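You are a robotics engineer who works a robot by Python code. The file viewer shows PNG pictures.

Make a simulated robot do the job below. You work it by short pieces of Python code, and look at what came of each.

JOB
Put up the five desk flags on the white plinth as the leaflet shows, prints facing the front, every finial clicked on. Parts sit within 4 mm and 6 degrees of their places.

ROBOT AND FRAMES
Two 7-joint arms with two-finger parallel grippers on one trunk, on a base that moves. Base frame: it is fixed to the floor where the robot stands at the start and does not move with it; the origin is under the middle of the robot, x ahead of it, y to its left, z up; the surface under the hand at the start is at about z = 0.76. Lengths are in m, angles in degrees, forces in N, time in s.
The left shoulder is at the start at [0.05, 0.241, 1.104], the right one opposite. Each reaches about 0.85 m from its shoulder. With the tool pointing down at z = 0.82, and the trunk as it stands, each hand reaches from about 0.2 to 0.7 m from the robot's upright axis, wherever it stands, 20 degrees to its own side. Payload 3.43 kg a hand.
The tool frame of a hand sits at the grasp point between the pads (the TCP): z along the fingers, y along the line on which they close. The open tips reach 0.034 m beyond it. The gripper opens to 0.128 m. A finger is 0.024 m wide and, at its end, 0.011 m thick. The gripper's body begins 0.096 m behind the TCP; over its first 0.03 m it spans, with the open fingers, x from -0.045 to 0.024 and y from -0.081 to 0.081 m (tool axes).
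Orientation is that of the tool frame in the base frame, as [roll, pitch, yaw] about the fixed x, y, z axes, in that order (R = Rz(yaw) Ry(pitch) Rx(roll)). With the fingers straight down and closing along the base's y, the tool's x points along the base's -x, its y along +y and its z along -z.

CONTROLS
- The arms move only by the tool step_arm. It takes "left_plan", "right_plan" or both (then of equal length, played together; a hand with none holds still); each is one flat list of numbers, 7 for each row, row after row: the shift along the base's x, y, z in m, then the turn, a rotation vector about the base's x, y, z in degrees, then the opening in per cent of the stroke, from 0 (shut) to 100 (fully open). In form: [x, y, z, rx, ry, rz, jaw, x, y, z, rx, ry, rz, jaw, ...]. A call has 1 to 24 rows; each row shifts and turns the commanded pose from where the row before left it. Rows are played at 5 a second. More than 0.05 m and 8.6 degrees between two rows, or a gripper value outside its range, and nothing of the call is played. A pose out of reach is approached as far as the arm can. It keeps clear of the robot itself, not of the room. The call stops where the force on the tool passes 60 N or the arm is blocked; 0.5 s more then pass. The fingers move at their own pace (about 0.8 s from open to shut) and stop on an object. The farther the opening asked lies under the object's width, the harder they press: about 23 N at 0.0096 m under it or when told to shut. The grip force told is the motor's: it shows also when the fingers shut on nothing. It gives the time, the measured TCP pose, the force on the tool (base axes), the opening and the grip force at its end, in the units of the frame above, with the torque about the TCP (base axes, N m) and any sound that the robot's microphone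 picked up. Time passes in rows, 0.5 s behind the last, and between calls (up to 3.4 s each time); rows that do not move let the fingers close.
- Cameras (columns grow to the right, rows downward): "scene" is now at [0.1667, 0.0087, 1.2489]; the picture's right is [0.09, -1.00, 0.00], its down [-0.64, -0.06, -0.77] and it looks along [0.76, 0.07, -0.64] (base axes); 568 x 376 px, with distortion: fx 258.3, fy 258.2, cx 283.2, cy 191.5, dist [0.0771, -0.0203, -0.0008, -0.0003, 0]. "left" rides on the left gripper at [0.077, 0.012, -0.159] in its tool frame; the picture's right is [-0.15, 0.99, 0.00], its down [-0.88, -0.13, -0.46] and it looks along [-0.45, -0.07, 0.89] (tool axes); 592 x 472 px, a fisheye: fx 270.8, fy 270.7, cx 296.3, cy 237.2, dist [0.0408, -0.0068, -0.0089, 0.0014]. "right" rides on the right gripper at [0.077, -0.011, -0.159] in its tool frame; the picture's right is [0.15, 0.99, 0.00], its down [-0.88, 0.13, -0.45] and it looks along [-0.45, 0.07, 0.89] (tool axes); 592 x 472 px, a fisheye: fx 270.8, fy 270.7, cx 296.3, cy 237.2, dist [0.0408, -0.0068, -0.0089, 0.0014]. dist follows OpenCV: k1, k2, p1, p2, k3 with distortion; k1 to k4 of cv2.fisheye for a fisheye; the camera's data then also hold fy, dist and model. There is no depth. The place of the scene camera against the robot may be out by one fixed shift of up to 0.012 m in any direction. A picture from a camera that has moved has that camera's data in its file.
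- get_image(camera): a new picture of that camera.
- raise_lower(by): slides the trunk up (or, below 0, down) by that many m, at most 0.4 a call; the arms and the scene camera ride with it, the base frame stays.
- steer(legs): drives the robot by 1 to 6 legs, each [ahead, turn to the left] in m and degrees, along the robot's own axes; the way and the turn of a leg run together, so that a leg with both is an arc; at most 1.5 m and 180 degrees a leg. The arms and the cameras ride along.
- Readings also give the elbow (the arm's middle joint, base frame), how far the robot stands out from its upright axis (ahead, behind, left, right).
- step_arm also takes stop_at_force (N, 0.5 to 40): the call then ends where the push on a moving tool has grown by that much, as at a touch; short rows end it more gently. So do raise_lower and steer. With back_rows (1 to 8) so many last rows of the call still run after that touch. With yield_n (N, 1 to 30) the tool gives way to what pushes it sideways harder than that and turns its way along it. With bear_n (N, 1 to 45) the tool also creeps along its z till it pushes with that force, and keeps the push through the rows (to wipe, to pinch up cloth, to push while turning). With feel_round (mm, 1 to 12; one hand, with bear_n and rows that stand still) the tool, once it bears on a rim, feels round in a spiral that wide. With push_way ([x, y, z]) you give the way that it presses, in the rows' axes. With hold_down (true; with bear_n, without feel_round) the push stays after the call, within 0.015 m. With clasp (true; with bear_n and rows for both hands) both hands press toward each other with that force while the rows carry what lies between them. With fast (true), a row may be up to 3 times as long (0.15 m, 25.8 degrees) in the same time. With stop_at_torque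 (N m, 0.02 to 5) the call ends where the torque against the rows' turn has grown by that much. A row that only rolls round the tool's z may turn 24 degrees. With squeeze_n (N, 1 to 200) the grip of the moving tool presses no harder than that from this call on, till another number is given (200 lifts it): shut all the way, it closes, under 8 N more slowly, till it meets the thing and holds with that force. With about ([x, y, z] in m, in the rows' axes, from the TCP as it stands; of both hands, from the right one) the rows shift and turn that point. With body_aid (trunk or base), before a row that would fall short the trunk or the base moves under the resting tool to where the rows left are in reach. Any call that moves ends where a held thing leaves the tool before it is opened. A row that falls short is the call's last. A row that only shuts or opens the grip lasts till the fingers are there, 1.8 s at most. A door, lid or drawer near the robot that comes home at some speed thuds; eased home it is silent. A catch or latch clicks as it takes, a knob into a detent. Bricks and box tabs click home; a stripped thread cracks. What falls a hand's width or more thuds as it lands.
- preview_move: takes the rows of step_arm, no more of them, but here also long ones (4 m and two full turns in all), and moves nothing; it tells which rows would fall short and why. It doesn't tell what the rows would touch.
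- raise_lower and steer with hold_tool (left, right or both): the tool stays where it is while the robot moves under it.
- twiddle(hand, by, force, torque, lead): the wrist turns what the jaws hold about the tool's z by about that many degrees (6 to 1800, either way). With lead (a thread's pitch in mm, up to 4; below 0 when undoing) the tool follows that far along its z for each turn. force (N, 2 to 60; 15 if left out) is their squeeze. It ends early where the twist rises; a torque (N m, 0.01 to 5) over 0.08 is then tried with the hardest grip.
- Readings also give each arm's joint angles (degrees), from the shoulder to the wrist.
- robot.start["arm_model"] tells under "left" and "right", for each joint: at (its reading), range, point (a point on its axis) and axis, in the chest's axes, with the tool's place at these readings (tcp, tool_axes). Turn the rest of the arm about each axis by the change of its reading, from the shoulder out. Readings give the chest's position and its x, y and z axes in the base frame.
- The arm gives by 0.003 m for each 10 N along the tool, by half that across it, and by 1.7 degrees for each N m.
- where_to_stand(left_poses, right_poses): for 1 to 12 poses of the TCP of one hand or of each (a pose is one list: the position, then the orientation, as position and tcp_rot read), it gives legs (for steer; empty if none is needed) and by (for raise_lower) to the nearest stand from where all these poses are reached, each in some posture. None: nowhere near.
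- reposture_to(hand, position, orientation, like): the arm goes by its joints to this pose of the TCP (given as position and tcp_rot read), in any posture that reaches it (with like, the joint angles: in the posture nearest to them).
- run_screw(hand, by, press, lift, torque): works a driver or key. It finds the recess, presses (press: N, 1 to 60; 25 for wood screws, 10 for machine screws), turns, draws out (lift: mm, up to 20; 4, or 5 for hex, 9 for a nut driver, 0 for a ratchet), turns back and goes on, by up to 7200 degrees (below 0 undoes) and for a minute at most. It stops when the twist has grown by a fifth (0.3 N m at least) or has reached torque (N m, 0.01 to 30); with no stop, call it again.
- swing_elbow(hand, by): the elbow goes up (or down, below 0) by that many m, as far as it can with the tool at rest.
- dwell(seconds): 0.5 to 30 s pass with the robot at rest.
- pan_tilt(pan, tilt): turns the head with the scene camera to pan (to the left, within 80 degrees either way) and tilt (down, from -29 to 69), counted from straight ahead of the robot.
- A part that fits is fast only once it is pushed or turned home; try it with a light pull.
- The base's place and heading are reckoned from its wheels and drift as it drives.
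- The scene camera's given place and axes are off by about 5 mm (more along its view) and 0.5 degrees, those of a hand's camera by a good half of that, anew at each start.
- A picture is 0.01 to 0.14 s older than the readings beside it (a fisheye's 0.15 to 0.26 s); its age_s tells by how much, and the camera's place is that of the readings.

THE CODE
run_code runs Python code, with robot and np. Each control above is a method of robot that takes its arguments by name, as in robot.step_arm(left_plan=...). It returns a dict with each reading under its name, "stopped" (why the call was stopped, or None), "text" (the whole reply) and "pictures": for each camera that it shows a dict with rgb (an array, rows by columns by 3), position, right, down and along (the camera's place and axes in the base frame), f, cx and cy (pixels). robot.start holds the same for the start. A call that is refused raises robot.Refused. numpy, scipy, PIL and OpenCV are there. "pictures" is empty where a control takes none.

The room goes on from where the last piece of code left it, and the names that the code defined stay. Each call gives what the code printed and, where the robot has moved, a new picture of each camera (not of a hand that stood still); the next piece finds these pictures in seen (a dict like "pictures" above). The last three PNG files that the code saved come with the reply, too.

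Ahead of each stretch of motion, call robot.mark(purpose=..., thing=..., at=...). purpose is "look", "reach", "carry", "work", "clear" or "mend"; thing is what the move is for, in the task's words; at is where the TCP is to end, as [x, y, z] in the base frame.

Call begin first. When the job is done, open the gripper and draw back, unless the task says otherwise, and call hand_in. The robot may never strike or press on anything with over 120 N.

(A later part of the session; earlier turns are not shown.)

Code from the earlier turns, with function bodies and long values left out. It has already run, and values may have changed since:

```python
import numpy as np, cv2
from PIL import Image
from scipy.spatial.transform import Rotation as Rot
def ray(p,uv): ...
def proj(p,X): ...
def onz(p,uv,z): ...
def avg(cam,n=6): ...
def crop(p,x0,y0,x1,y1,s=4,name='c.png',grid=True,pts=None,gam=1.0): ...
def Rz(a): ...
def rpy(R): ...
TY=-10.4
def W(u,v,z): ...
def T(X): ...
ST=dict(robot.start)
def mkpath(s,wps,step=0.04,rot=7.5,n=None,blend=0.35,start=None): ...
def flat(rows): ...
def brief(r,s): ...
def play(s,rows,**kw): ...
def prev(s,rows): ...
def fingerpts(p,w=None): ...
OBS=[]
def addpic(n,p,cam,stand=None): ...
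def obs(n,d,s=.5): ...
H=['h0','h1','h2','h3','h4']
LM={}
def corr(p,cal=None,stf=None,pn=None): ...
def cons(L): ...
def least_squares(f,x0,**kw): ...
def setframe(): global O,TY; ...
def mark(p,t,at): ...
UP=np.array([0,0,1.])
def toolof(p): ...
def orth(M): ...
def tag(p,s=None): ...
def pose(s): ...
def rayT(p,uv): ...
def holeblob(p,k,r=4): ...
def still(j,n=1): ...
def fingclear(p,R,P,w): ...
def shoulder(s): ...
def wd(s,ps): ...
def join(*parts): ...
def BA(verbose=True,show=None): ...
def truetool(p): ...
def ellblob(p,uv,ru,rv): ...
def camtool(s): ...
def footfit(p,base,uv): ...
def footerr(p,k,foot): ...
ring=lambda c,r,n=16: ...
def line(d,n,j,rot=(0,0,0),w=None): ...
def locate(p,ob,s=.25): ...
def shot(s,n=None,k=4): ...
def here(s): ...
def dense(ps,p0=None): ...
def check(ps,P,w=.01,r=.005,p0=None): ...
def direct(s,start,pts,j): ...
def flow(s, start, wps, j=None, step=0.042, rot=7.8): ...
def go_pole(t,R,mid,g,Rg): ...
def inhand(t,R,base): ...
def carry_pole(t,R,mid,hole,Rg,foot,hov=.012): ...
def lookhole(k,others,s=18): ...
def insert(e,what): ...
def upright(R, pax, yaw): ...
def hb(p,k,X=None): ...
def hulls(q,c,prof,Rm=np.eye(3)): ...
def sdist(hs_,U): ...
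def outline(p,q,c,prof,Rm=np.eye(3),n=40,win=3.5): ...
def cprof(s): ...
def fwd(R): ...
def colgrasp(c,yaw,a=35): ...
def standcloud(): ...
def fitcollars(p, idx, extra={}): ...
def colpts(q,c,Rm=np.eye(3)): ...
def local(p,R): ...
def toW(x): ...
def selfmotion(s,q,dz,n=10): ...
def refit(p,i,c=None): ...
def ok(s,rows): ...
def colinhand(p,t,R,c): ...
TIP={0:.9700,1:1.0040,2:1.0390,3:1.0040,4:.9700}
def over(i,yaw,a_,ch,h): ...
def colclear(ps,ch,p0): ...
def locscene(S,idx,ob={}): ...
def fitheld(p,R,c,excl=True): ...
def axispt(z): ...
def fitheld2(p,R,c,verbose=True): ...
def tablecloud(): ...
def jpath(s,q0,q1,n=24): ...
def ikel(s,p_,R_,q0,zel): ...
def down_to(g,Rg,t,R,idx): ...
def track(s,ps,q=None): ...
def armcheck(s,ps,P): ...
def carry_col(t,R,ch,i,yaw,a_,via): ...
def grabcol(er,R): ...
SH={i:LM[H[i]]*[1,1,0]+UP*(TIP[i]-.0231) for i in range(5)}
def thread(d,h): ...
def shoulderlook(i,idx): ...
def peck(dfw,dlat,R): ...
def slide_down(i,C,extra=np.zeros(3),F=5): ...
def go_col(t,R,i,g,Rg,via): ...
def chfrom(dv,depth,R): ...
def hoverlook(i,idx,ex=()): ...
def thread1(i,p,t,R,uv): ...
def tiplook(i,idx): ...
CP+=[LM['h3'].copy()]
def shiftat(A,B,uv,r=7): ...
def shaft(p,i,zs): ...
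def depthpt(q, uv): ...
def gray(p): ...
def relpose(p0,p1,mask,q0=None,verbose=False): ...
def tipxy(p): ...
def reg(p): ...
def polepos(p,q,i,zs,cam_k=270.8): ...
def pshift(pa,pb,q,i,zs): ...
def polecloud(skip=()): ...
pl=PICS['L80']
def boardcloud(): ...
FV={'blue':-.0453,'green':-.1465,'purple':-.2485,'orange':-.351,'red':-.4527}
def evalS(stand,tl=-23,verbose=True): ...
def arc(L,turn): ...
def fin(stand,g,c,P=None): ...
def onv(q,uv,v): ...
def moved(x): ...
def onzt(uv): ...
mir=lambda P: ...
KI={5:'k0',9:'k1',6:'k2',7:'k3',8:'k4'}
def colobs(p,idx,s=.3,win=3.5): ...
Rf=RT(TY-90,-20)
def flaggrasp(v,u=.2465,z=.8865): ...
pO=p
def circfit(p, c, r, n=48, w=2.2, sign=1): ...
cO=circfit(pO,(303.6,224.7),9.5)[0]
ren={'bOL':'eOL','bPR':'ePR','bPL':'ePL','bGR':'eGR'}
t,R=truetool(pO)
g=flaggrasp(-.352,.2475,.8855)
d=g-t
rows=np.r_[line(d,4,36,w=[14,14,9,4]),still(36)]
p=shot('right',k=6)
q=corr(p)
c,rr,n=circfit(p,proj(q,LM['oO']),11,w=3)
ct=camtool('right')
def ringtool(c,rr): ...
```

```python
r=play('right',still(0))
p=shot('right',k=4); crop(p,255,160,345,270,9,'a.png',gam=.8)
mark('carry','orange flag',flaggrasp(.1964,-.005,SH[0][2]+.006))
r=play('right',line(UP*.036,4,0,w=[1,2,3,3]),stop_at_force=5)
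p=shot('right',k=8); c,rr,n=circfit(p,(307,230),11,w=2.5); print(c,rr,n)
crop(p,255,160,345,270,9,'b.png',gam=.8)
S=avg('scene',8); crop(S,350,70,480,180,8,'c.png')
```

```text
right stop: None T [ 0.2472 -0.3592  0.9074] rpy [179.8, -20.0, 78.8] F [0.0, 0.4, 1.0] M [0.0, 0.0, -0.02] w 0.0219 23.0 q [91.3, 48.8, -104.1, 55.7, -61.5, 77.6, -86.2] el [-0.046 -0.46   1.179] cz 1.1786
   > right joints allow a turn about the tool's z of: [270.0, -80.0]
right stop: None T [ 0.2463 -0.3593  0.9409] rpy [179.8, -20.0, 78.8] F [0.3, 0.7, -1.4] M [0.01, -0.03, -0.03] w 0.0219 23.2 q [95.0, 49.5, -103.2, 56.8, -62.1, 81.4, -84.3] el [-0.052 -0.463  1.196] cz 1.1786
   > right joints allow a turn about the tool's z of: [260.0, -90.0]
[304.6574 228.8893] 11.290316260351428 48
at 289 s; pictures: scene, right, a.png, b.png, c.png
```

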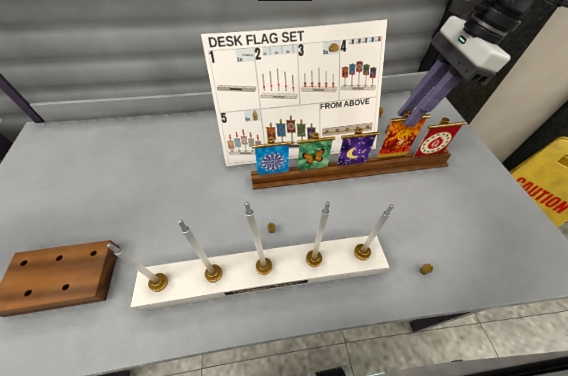

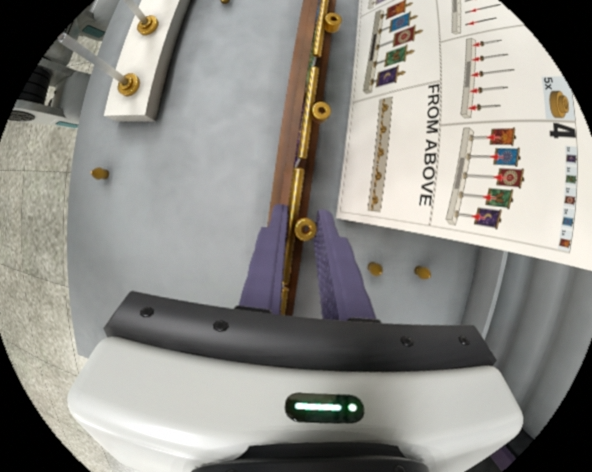

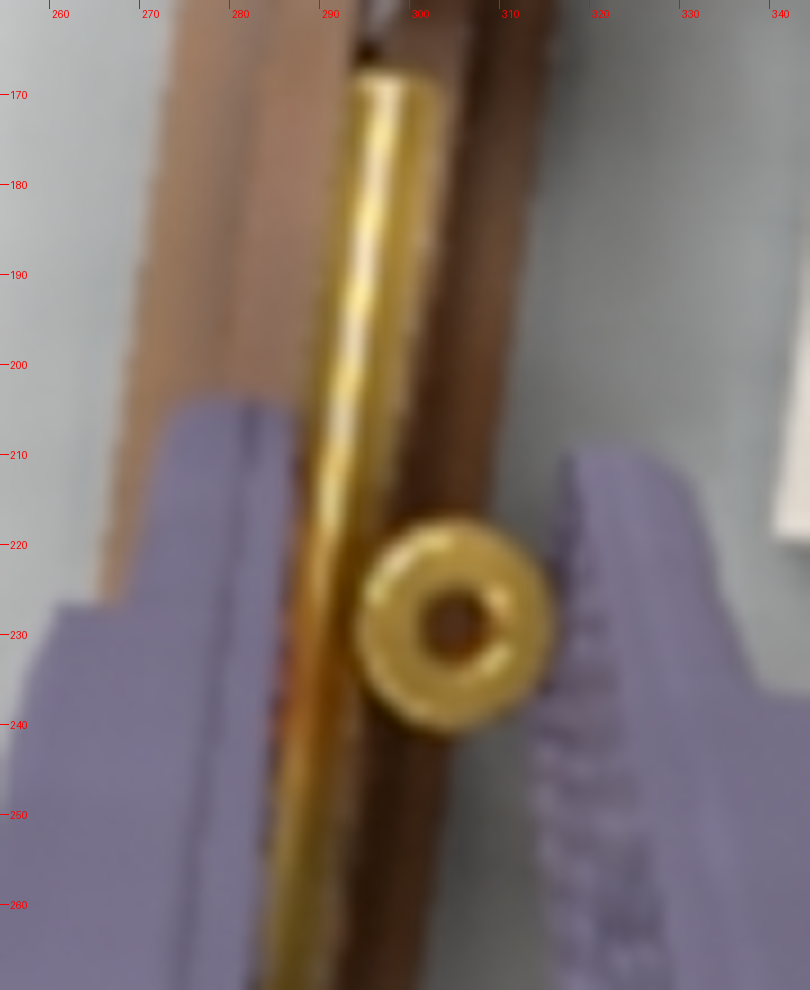

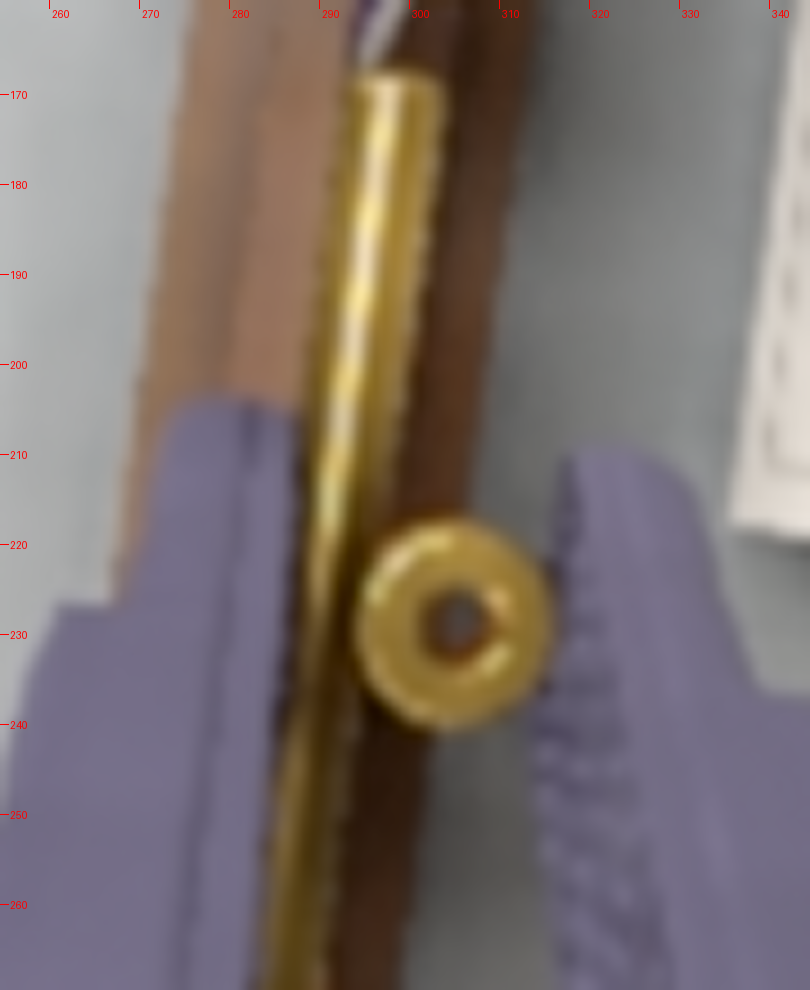

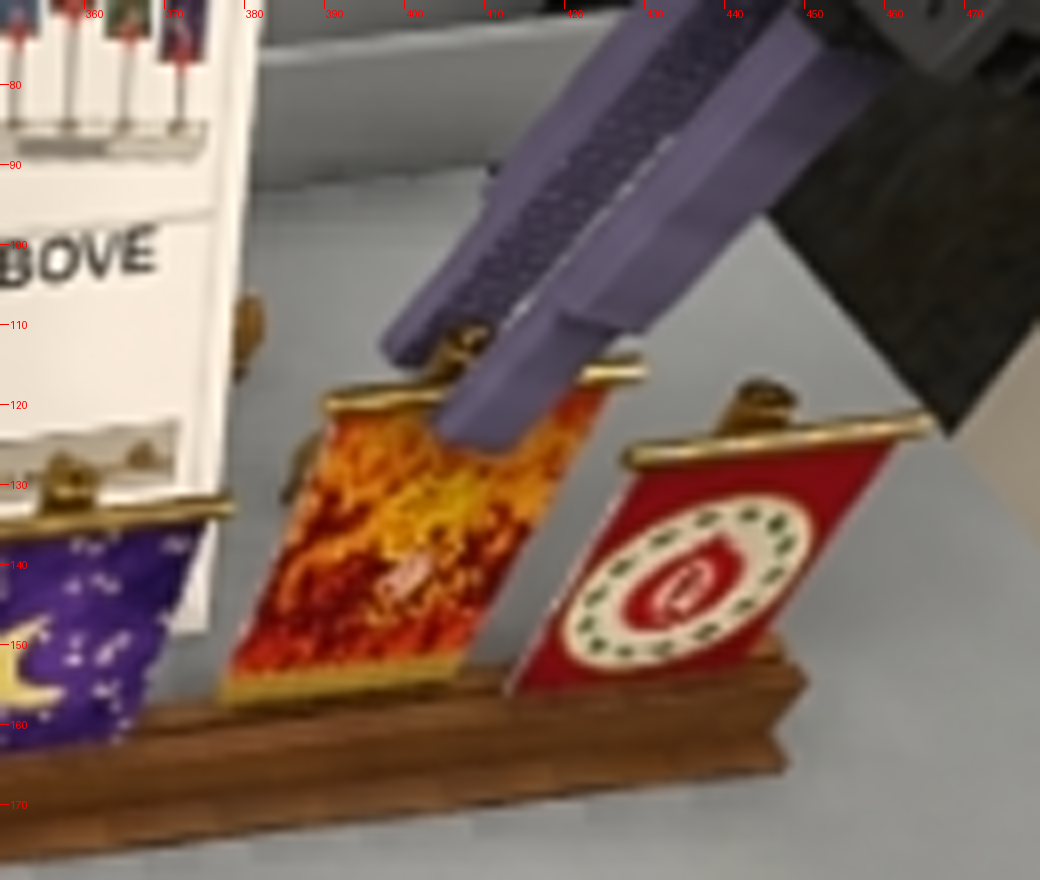

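```python
tag(S,'scene'); addpic('S120',S,'scene'); qs=corr(S)
def onu(q,uv,u):
    d=ray(q,uv); ot=T(q['position']); dt=T(q['position']+d)-ot; return ot+dt*(u-ot[0])/dt[0]
for uv in[(376.8,158),(405.8,155.5),(389.8,120),(430.3,115.3)]: print(onu(qs,uv,.2385).round(4))
ct=camtool('right')
def ringtop(c):
    d=ray(ct,c); return ct['position']+d*(.0172-ct['position'][2])/d[2]
rt=ringtop(c); up=Rf.T@UP; print(rt); t,R=here('right'); print(T(t+R@rt))
fl_w=np.array([[-.0108,v,z] for v in np.linspace(-.037,.037,9) for z in np.linspace(-.128,-.007,10)]+[[-.0108,v,-.007] for v in(-.044,.044)]+[[0,0,-.012]])
def flagcloud(p_,R_,rt): return p_+R_@rt+(fl_w@Rz(TY).T)@(R_@Rf.T).T
def hungcloud(idx): return np.concatenate([SH[i]+UP*.0125+fl_w@Rz(TY).T for i in idx]) if len(idx) else np.zeros((0,3))
def rackcloud(names): return np.concatenate([W(.252,FV[k],.891)+fl_w@Rz(TY).T for k in names]) if len(names) else np.zeros((0,3))
from scipy.spatial import cKDTree
def flagclear(ps,p0,rt,P):
    kd=cKDTree(P); a,b=dense(ps,p0); d=[kd.query(flagcloud(p_,R_,rt))[0].min()-.005 for p_,R_ in b]; print('flag clear %.3f at %.1f'%(min(d),np.argmin(d)/4)); return min(d)
def ringat(X,rt): return X-Rf@rt
def carry_flag(t,R,rt,i,tip,via,hov=.010):
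    top=tip+UP*(.128+.02); fr=W(-.010,0,0)-W(0,0,0)
    a=direct('right',(t,R),[(t+UP*.015,R)],0)
    end=ringat(tip+UP*(.0125+hov),rt)
    b=flow('right',a[1][-1],[(ringat(v,rt),Rf) for v in via]+[(ringat(top+fr,rt),Rf,0,.02),(end+fr+UP*.035,Rf)],0,step=.045)
    c=direct('right',b[1][-1],[(end+fr*.4+UP*.012,Rf),(end,Rf),(end,Rf)],0)
    return join(a,b,c)
tip=LM['h0']*[1,1,0]+UP*TIP[0]
rows,ps=carry_flag(t,R,rt,0,tip,[W(.20,-.31,1.0),W(.08,.12,1.115),W(.045,.19,1.122)])
print(len(rows),wd('right',ps)); check(ps,polecloud(),.022,p0=(t,R)); armcheck('right',ps,polecloud()); check(ps,boardcloud(),.022,p0=(t,R))
flagclear(ps,(t,R),rt,polecloud()); flagclear(ps,(t,R),rt,rackcloud(['blue','green','purple','red'])); print(prev('right',rows))
print(T(np.array(ST['left_position'])))
```

```text
[ 0.2385 -0.3155  0.7989]
[ 0.2385 -0.3933  0.795 ]
[ 0.2385 -0.3065  0.9207]
[ 0.2385 -0.3965  0.9206]
[0.0013 0.0028 0.0172]
[ 0.2492 -0.3521  0.926 ]
21 [0.555 0.523 0.497 0.475 0.458 0.445 0.436 0.432 0.432 0.437 0.447 0.46  0.477 0.491 0.5   0.477 0.46  0.45  0.449 0.45  0.45 ]
hand clear 0.076 at 19.8, finger clear 0.004 at 19.8, rows 21
arm clear 0.160 at 19.8 end q [ 115.   -7. -103.   93.  -67.   54.    6.] elbow [ 0.003 -0.183  1.304]
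hand clear 0.114 at 0.0, finger clear 0.096 at 0.0, rows 21
flag clear 0.006 at 20.2
flag clear 0.015 at 1.2
every row is in reach
[0.1042 0.4291 1.0384]
at 289 s; pictures: scene
```

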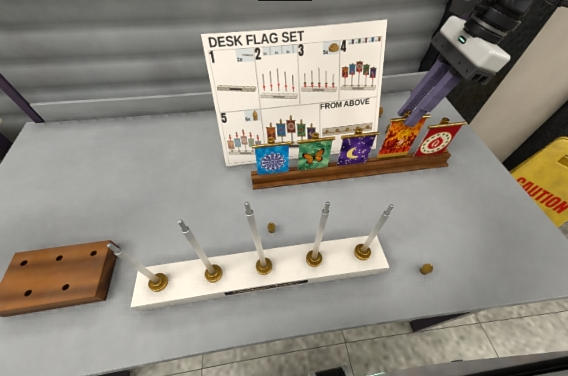

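```python
def flagclear(ps,p0,rt,P,show=False):
    kd=cKDTree(P); a,b=dense(ps,p0); d=np.array([min(kd.query(flagcloud(p_,R_,rt))[0].min(),kd.query(flagcloud(p2,R2,rt))[0].min())-.005 for (p_,R_),(p2,R2) in zip(a,b)])
    print('flag clear',(d.reshape(-1,4).min(1)*1000).round().astype(int).tolist()); return d.reshape(-1,4).min(1)
d=flagclear(ps,(t,R),rt,polecloud()); assert d[:-3].min()>.011
ok('right',rows); r=play('right',rows)
p=shot('right',k=8); q=corr(p)
crop(p,265,180,345,270,10,'a.png',pts=proj(q,[tip]),gam=.8)
S=avg('scene',8); tag(S,'scene'); addpic('S121',S,'scene'); crop(S,40,170,200,310,6,'b.png')
pl=shot('left',k=8); crop(pl,80,110,200,320,5,'c.png',gam=.8)
```

```text
flag clear [253, 225, 197, 174, 159, 148, 136, 124, 113, 106, 94, 78, 65, 49, 29, 9, 10, 15, 10, 6, 6]
Traceback (most recent call last):
  File "code177", line 4, in <module>
    d=flagclear(ps,(t,R),rt,polecloud()); assert d[:-3].min()>.011
                                                 ^^^^^^^^^^^^^^^^^
AssertionError
at 289 s; pictures: none, as the robot has not moved
```

```python
EU=lambda:W(1,0,0)-W(0,0,0)
def carry_flag(t,R,rt,i,tip,via,hov=.010):
    top=tip+UP*(.129+.022); eu=EU()
    a=direct('right',(t,R),[(t+UP*.015,R)],0)
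    end=ringat(tip+UP*(.0125+hov),rt)
    b=flow('right',a[1][-1],[(ringat(v,rt),Rf) for v in via]+[(ringat(top+eu*.015,rt),Rf)],0,step=.045)
    c=direct('right',b[1][-1],[(ringat(top-eu*.012-UP*.004,rt),Rf),(ringat(top-eu*.018-UP*.04,rt),Rf),(end-eu*.015+UP*.045,Rf),(end-eu*.006+UP*.014,Rf),(end,Rf),(end,Rf)],0)
    return join(a,b,c)
rows,ps=carry_flag(t,R,rt,0,tip,[W(.20,-.31,1.0),W(.075,.13,1.118)])
print(len(rows),np.linalg.norm(rows[:,:3],axis=1).max()); d=flagclear(ps,(t,R),rt,polecloud()); assert d[:-3].min()>.012
assert flagclear(ps,(t,R),rt,rackcloud(['blue','green','purple','red'])).min()>.012
ok('right',rows); r=play('right',rows)
p=shot('right',k=8); q=corr(p)
crop(p,265,180,345,270,10,'a.png',pts=proj(q,[tip]),gam=.8)
S=avg('scene',8); tag(S,'scene'); addpic('S121',S,'scene'); crop(S,40,170,200,310,6,'b.png')
pl=shot('left',k=8); crop(pl,80,110,200,320,5,'c.png',gam=.8)
```

```text
22 0.04556862133436162
flag clear [254, 227, 197, 175, 161, 150, 139, 126, 115, 108, 97, 81, 69, 52, 34, 18, 17, 20, 20, 12, 6, 6]
flag clear [15, 14, 29, 49, 62, 74, 87, 101, 116, 131, 146, 161, 179, 203, 235, 273, 305, 315, 307, 299, 294, 294]
right stop: None T [-0.002   0.1884  1.0104] rpy [-179.8, -19.9, 78.7] F [-0.8, 0.3, 0.0] M [-0.02, 0.0, -0.03] w 0.0219 23.2 q [116.6, -7.0, -104.2, 92.1, -64.3, 53.4, 4.2] el [-0.002 -0.182  1.309] cz 1.1768
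   > right joints allow a turn about the tool's z of: [110.0, -180.0]
at 293 s; pictures: scene, right, a.png, b.png, c.png
```

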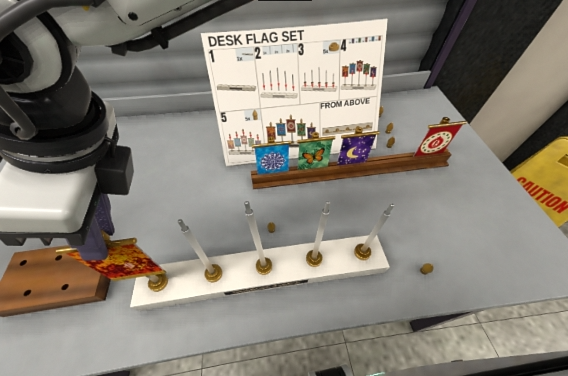

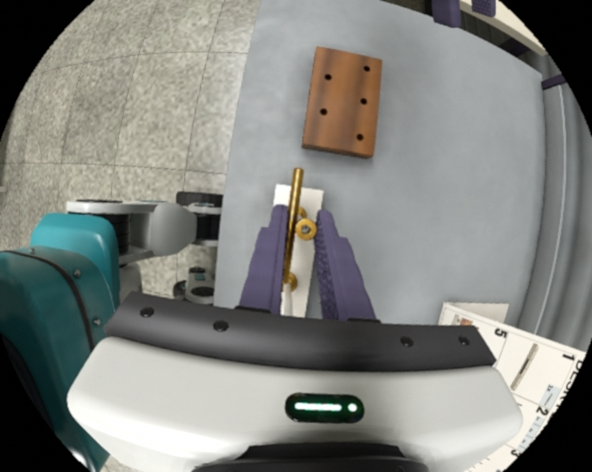

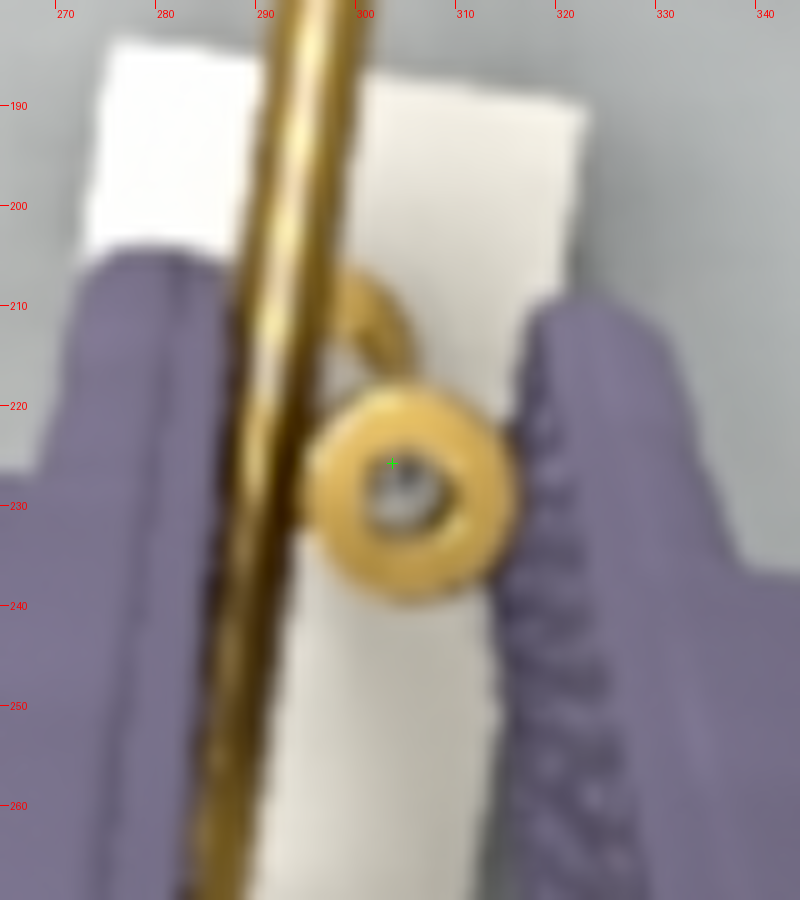

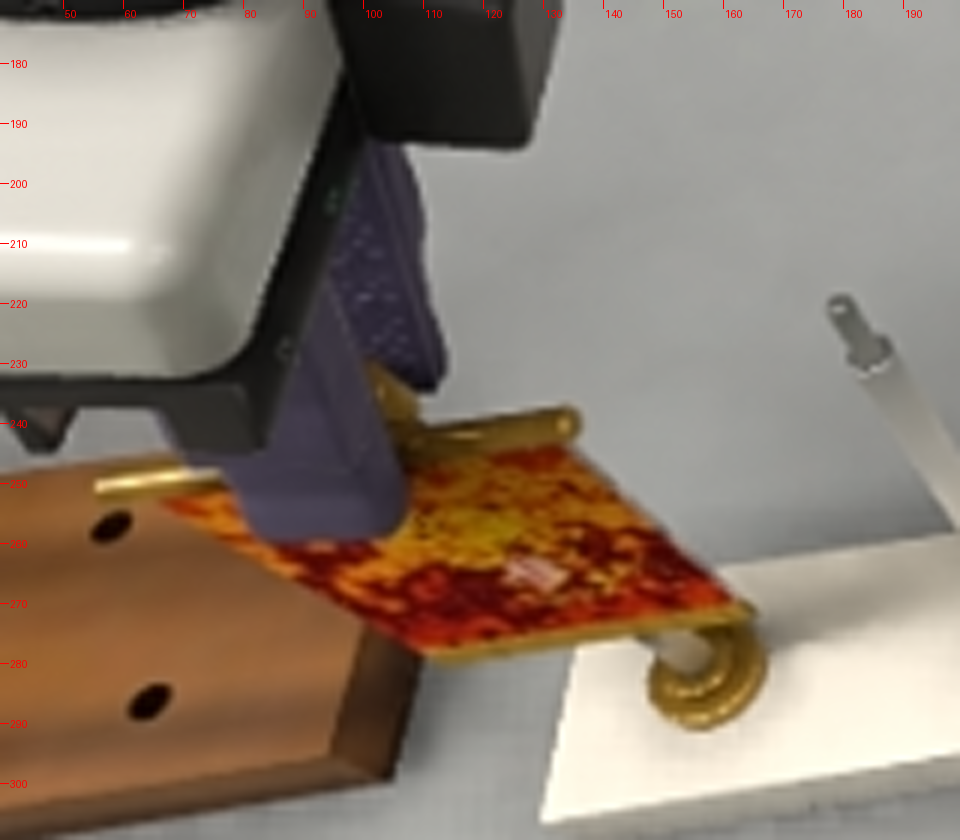

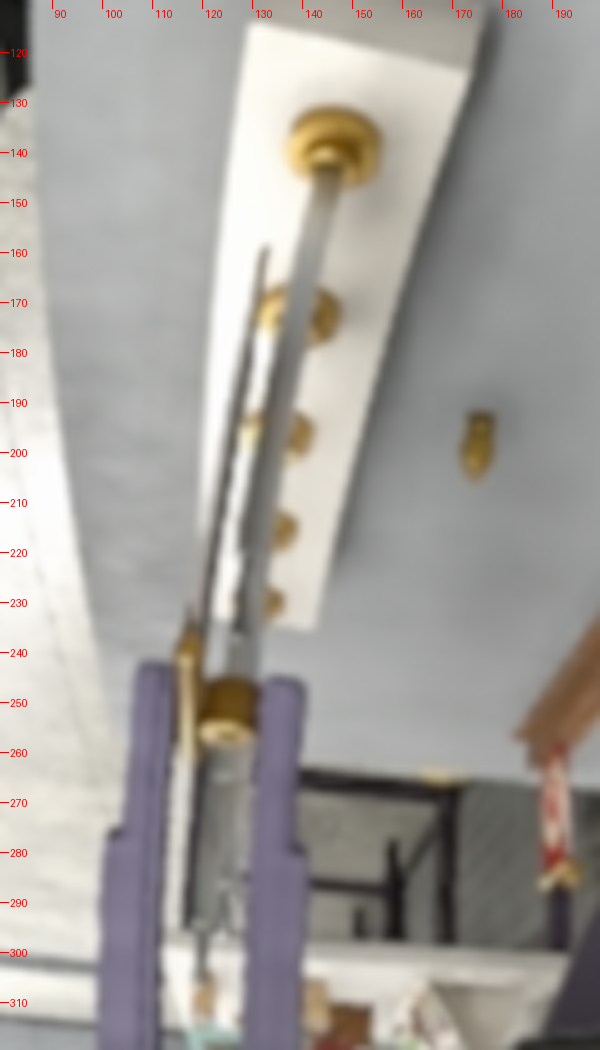

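```python
print(proj(ct,rt-up*.0225), circfit(p,(305,229),11.2))
t,R=here('right'); print(T(t+R@rt))
h=(t+R@rt)[2]-.0125-SH[0][2]
rows=np.r_[line(-UP*.007+EU()*.0007,1,0),line(-UP*.010,3,0),line(-UP*(h-.017-.004),2,0),line(-UP*.007,3,0)]; ok('right',rows)
mark('work','orange flag onto its pole',t-UP*h); r=play('right',rows,stop_at_force=3)
t,R=here('right'); print(T(t+R@rt)-[0,0,.0125],SH[0][2])
p=shot('right',k=6); crop(p,265,160,345,270,9,'a.png',gam=.8)
pl=shot('left',k=8); crop(pl,100,120,170,270,7,'c.png',gam=.8)
```

```text
[302.5645 226.2775] (array([305.5614, 229.0948]), np.float64(10.411159157128713), 48)
[-0.0002  0.1957  0.9947]
right stop: stopped in row 9 (right hand): the force on the tool changed by as much as was asked; the commanded pose now lies on the row's line, as far along as the tool got T [-0.0019  0.1896  0.9746] rpy [-179.8, -19.9, 78.7] F [0.1, 0.3, 0.3] M [0.02, 0.0, 0.0] w 0.0219 23.5 q [113.9, -8.2, -107.6, 92.6, -67.6, 49.7, 5.6] el [ 0.004 -0.176  1.295] cz 1.1767
   > right joints allow a turn about the tool's z of: [100.0, -180.0]
   > stopped in row 9 (right hand): the force on the tool changed by as much as was asked; the commanded pose now lies on the row's line, as far along as the tool got
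[0.0009 0.1964 0.9477] 0.9469
at 296 s; pictures: scene, right, a.png, c.png
```

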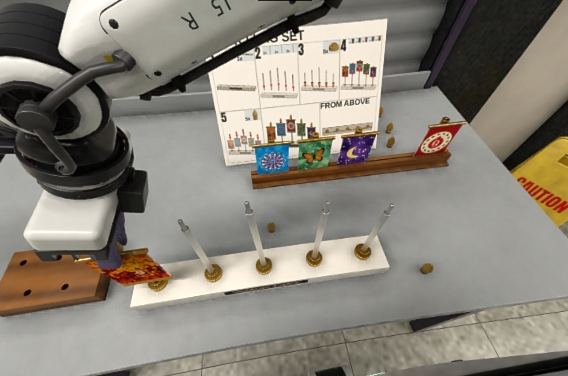

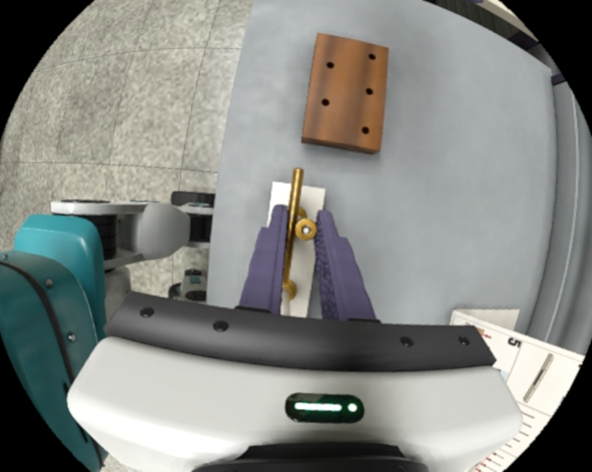

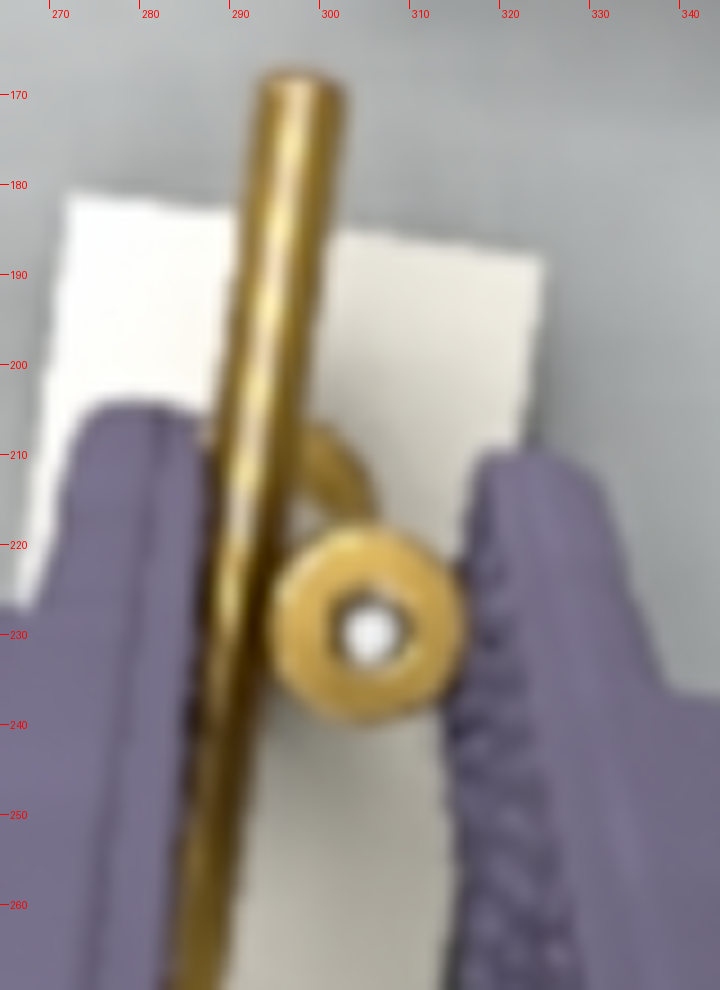

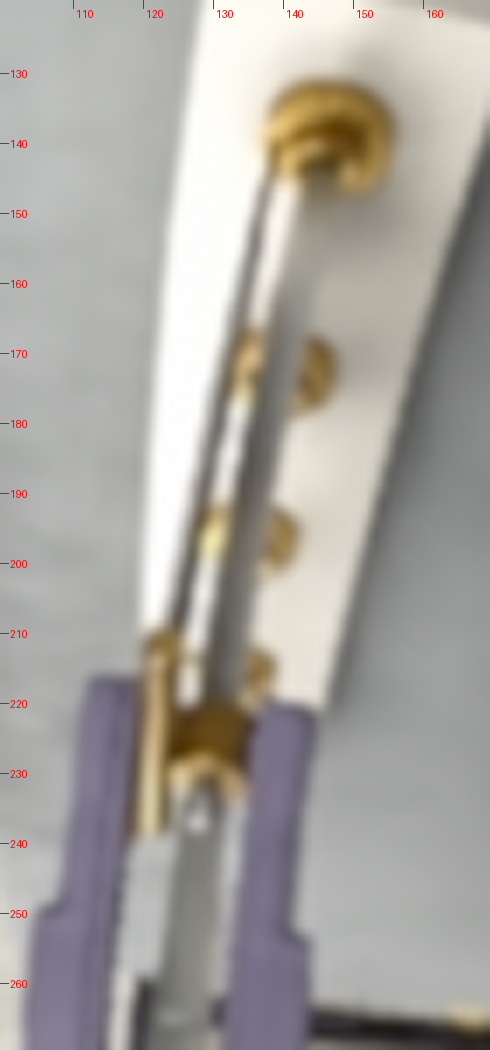

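```python
FV.update(blue=-.0465,green=-.149,purple=-.2502)
def go_flag(t,R,name,via):
    g=flaggrasp(FV[name],.248,.8855)
    a=direct('right',(t,R),[(t+UP*.012,R),(t+UP*.04,R)],36)
    b=flow('right',a[1][-1],[(v,Rf) for v in via]+[(g+UP*.075,Rf)],36,step=.045)
    c=direct('right',b[1][-1],[(g+UP*.05,Rf),(g+UP*.04,Rf),(g+UP*.04,Rf)],36)
    return g,join(a,b,c)
g,(rows,ps)=go_flag(t,R,'blue',[W(.05,.16,1.045),W(.22,-.03,1.02)])
print(len(rows)); c1=check(ps[2:],polecloud(),.046); check(ps,boardcloud(),.046,p0=(t,R)); armcheck('right',ps,polecloud()); ok('right',rows); assert c1>.012
mark('clear','orange flag',t+UP*.04); r=play('right',np.r_[still(36),rows[:2]])
pA=shot('right',k=4); crop(pA,255,150,355,270,8,'b.png',gam=.8)
mark('reach','blue flag',g); r=play('right',rows[2:])
p=shot('right',k=8); q=corr(p)
crop(p,250,130,350,240,9,'a.png',pts=proj(q,[W(.252,FV['blue'],.891)]),gam=.8)
S=avg('scene',8); tag(S,'scene'); addpic('S125',S,'scene'); crop(S,50,200,230,320,6,'c.png')
```

```text
14
hand clear 0.075 at 2.2, finger clear 0.035 at 0.0, rows 12
hand clear 0.100 at 13.2, finger clear 0.084 at 13.8, rows 14
arm clear 0.135 at 0.0 end q [  98.   21. -107.   66.  -62.   67.  -50.] elbow [ 0.023 -0.33   1.213]
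right stop: None T [-0.0038  0.1894  1.0156] rpy [-179.8, -19.9, 78.7] F [-0.9, -0.5, 0.7] M [0.03, -0.03, 0.05] w 0.0457 0.1 q [116.7, -6.8, -103.2, 91.7, -64.2, 54.5, 4.2] el [-0.001 -0.182  1.311] cz 1.1767
   > right joints allow a turn about the tool's z of: [110.0, -180.0]
right stop: None T [ 0.2482 -0.0565  0.9461] rpy [-179.9, -20.0, 78.2] F [-0.2, 0.9, -0.3] M [-0.02, 0.0, -0.01] w 0.0457 0.1 q [97.9, 21.0, -106.6, 65.8, -62.2, 67.0, -49.2] el [ 0.021 -0.33   1.21 ] cz 1.1769
   > right joints allow a turn about the tool's z of: [240.0, -120.0]
at 300 s; pictures: scene, right, b.png, a.png, c.png
```

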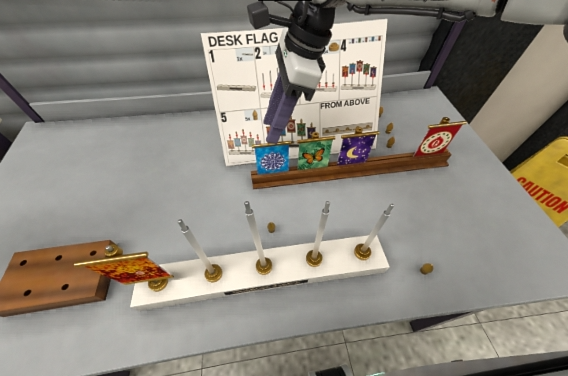

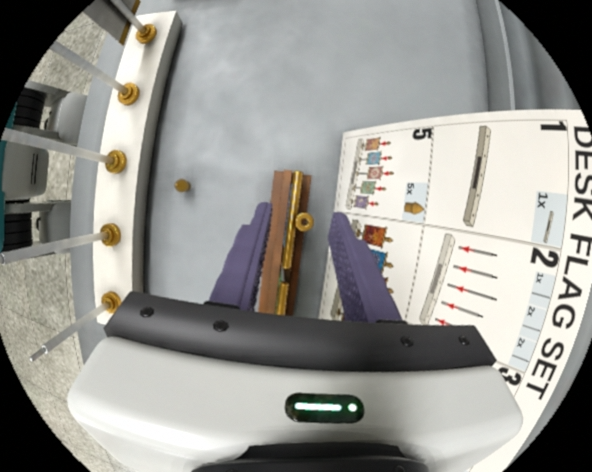

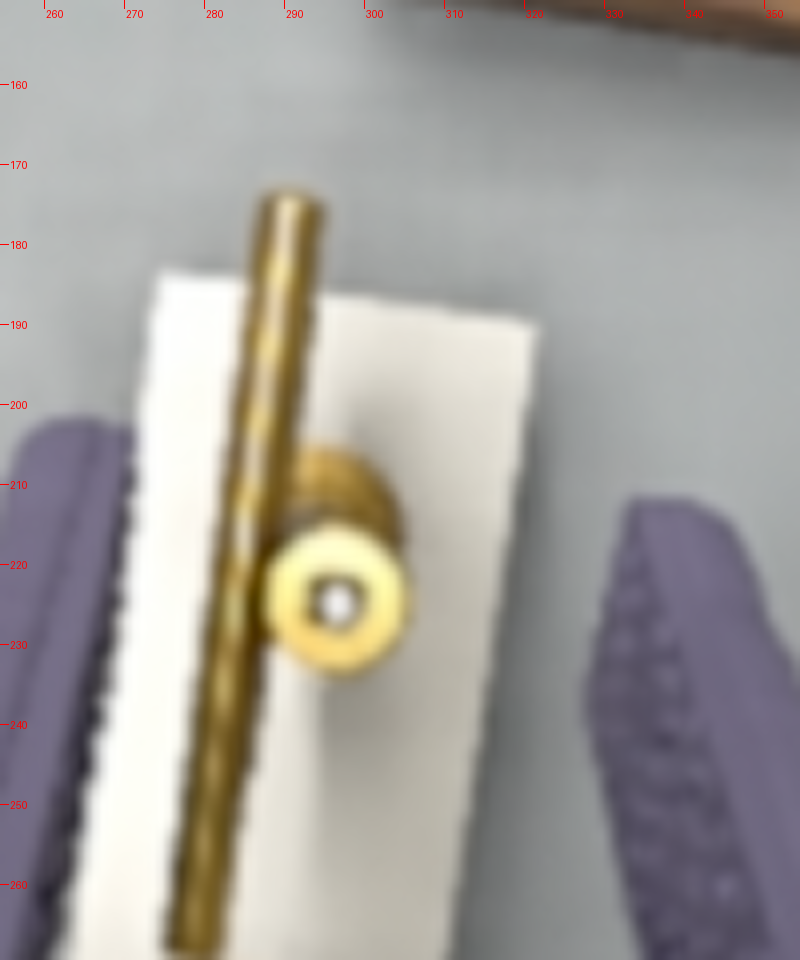

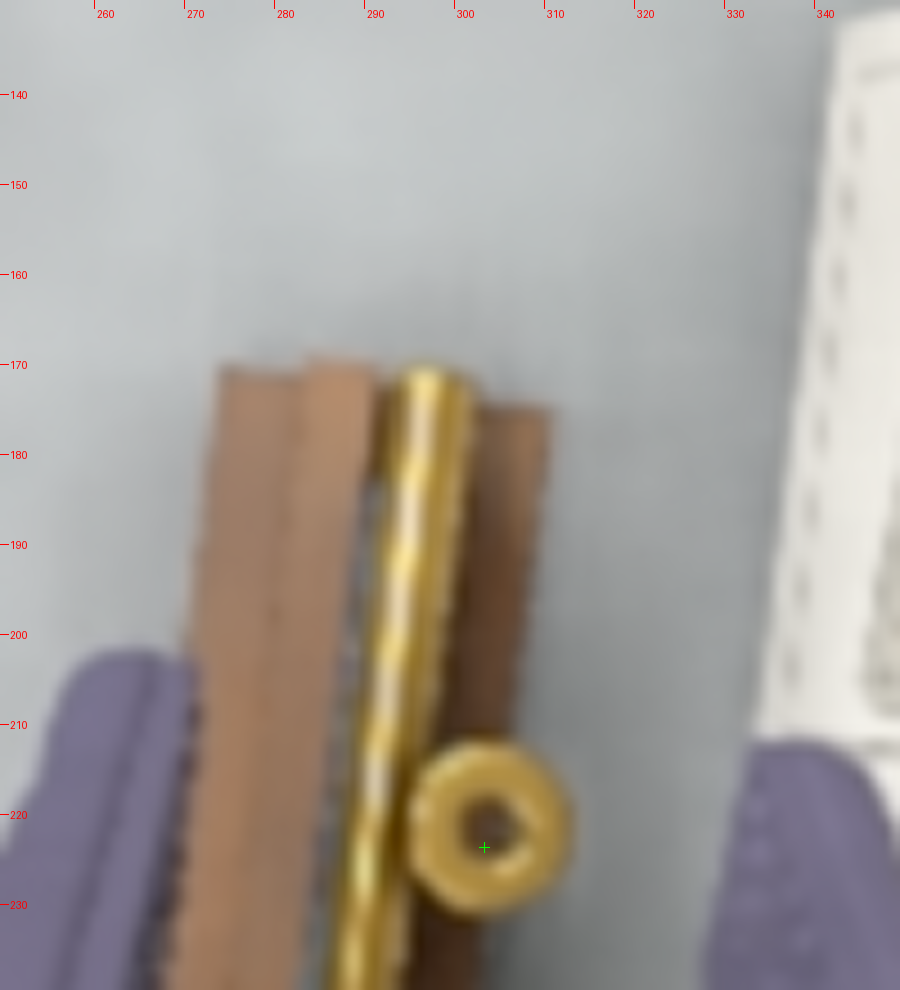

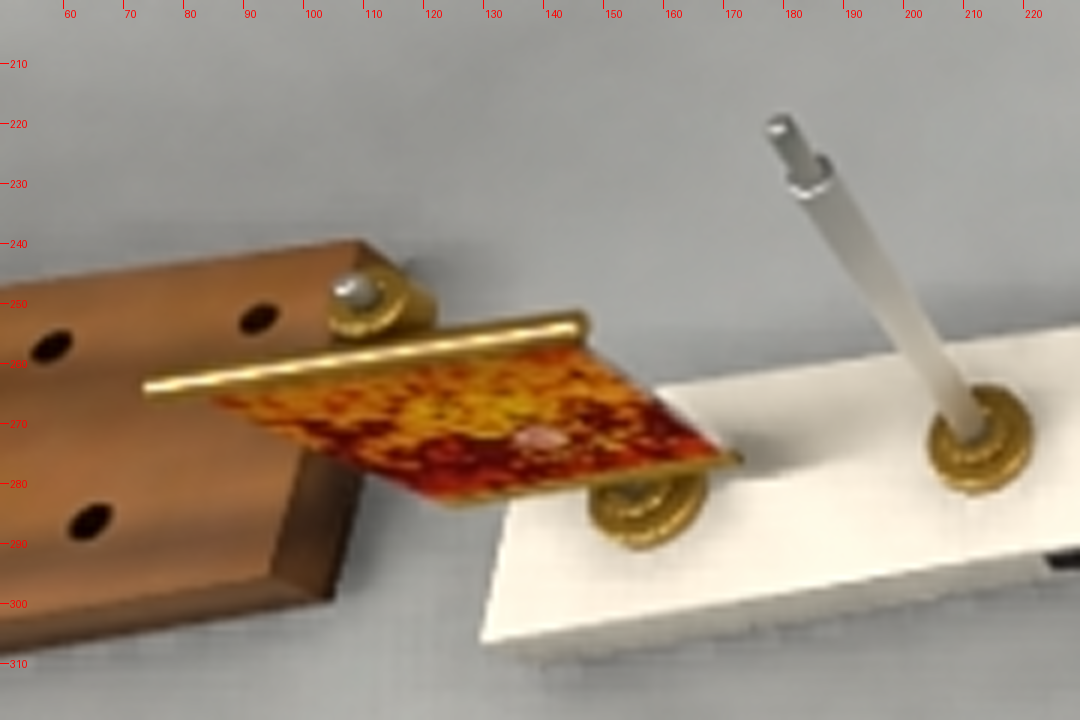

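```python
def down_flag(p,idx,uv):
    t,R=fitcollars(p,idx) if idx else truetool(p); q=corr(p); c,rr,n=circfit(p,uv,9.2); X=onz(q,c,.8908); print('ring',T(X),c,rr,'r mm',np.linalg.norm(X-q['position'])*rr/270.8*1000)
    g=flaggrasp(T(X)[1],T(X)[0]-.0045,.8853); d=g-t; print(d)
    rows=np.r_[line(d,4,36,w=[14,14,9,4]),still(36)]; rows[:4,3:6]=Rot.from_matrix(Rf@R.T).as_rotvec(degrees=True)/4*0; ok('right',rows); r=play('right',rows)
    p=shot('right',k=4); c,rr,n=circfit(p,(307,229.5),11,w=3); print(c,rr,n); crop(p,255,160,345,270,9,'a.png',gam=.8); return p
p=down_flag(p,[9,6,7],(303.8,221.4))
```

```text
pts [(9, 37, np.float64(0.16)), (6, 35, np.float64(0.28)), (7, 37, np.float64(0.3))] pn [ 0.3 -1.2  0.1] [-0.06 -0.04  0.03]
ring [ 0.2528 -0.046   0.8908] [303.7301 221.4885] 9.018135131758774 r mm 7.877813720794665
[ 0.0006  0.0022 -0.0387]
right stop: None T [ 0.2474 -0.0535  0.9078] rpy [-179.9, -20.0, 78.1] F [0.9, -0.7, 0.1] M [0.01, 0.0, 0.0] w 0.0457 0.0 q [94.0, 20.0, -107.5, 64.7, -63.9, 63.6, -49.9] el [ 0.025 -0.326  1.191] cz 1.1769
   > right joints allow a turn about the tool's z of: [240.0, -120.0]
[308.3889 229.7568] 10.672449988361212 46
at 301 s; pictures: scene, right, a.png
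```

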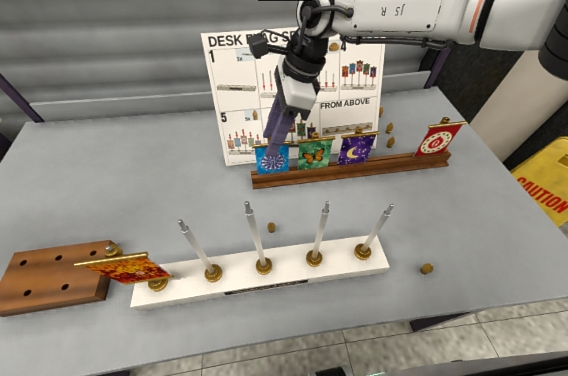

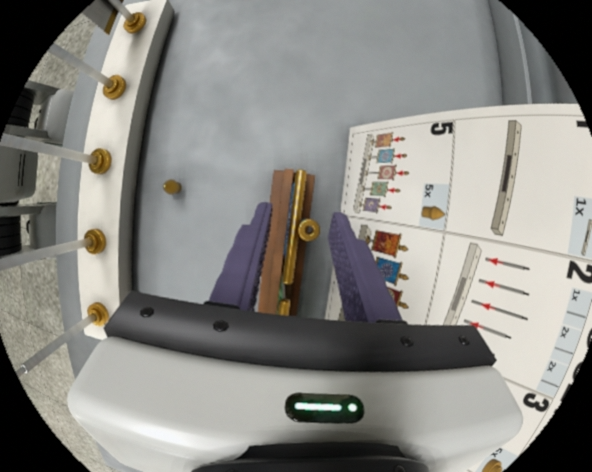

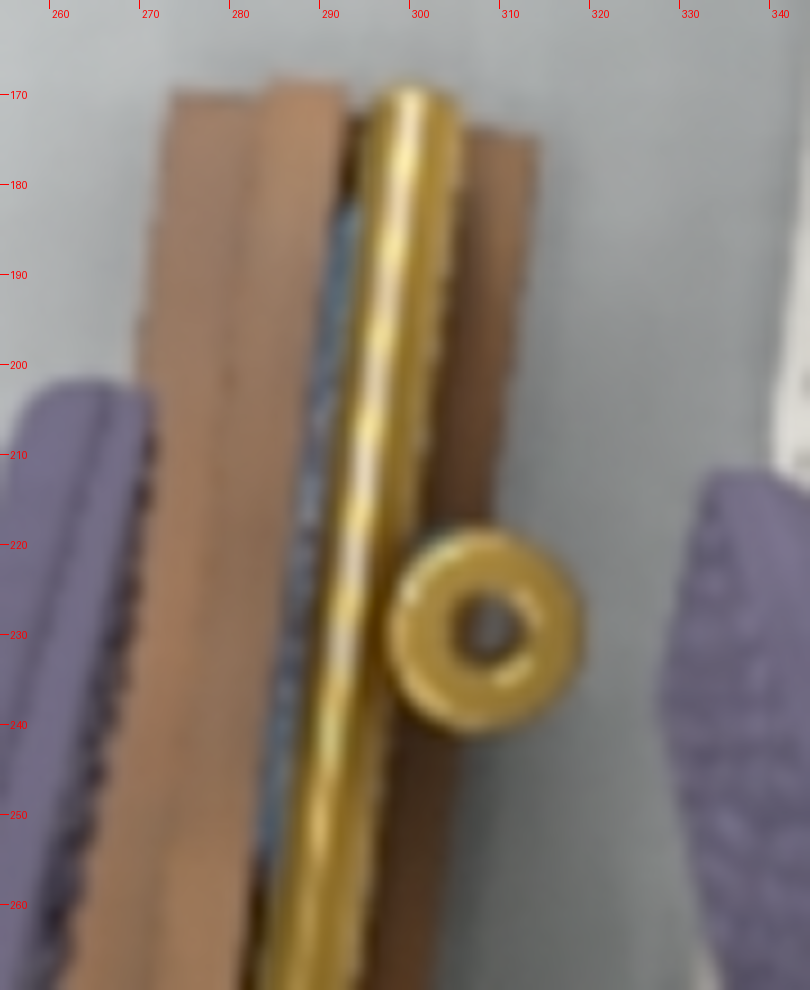

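```python
S=avg('scene',10); tag(S,'scene'); addpic('S126',S,'scene'); locscene(S,[9,6,7,8]); qs=corr(S)
ims=[]
for i in range(1,5):
    c=proj(qs,SH[i]); x,y=int(c[0]),int(c[1]); crop(S,x-15,y-18,x+12,y+14,10,'t.png',pts=proj(qs,[SH[i],SH[i]+UP*.0212])); ims.append(np.array(Image.open('t.png'))); print(proj(qs,[SH[i],SH[i]+UP*.0212]).round(1).tolist())
Image.fromarray(np.hstack(ims)).save('b.png')
r=play('right',still(0))
mark('carry','blue flag',flaggrasp(.098,-.005,SH[1][2]+.006))
r=play('right',line(UP*.036,4,0,w=[1,2,3,3]),stop_at_force=5)
p=shot('right',k=6); c,rr,n=circfit(p,(305,229),11,w=2.5); print(c,rr,n); rt=ringtop(c)
crop(p,255,160,345,270,9,'a.png',gam=.8)
```

```text
scene pn [ 0.1 -0.1 -0.1] [-0.03 -0.01 -0.01]
[[182.6, 229.5], [177.2, 221.9]]
[[253.6, 206.4], [252.0, 197.2]]
[[325.2, 210.9], [327.3, 202.8]]
[[384.9, 214.4], [389.6, 207.2]]
right stop: None T [ 0.2474 -0.0535  0.9079] rpy [-180.0, -20.0, 78.1] F [-0.1, 0.0, 0.9] M [0.0, -0.03, -0.01] w 0.0219 23.1 q [94.0, 20.0, -107.5, 64.8, -64.0, 63.5, -49.8] el [ 0.025 -0.326  1.191] cz 1.1769
   > right joints allow a turn about the tool's z of: [240.0, -120.0]
right stop: None T [ 0.2478 -0.0499  0.9447] rpy [-179.8, -19.8, 78.1] F [-0.1, -0.7, 0.1] M [0.02, -0.04, 0.03] w 0.0219 22.8 q [97.3, 20.2, -105.9, 65.1, -62.9, 67.1, -48.7] el [ 0.023 -0.325  1.21 ] cz 1.1769
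   > right joints allow a turn about the tool's z of: [240.0, -120.0]
[304.7593 230.5204] 10.943228348926663 48
at 305 s; pictures: scene, right, t.png, b.png, a.png
```

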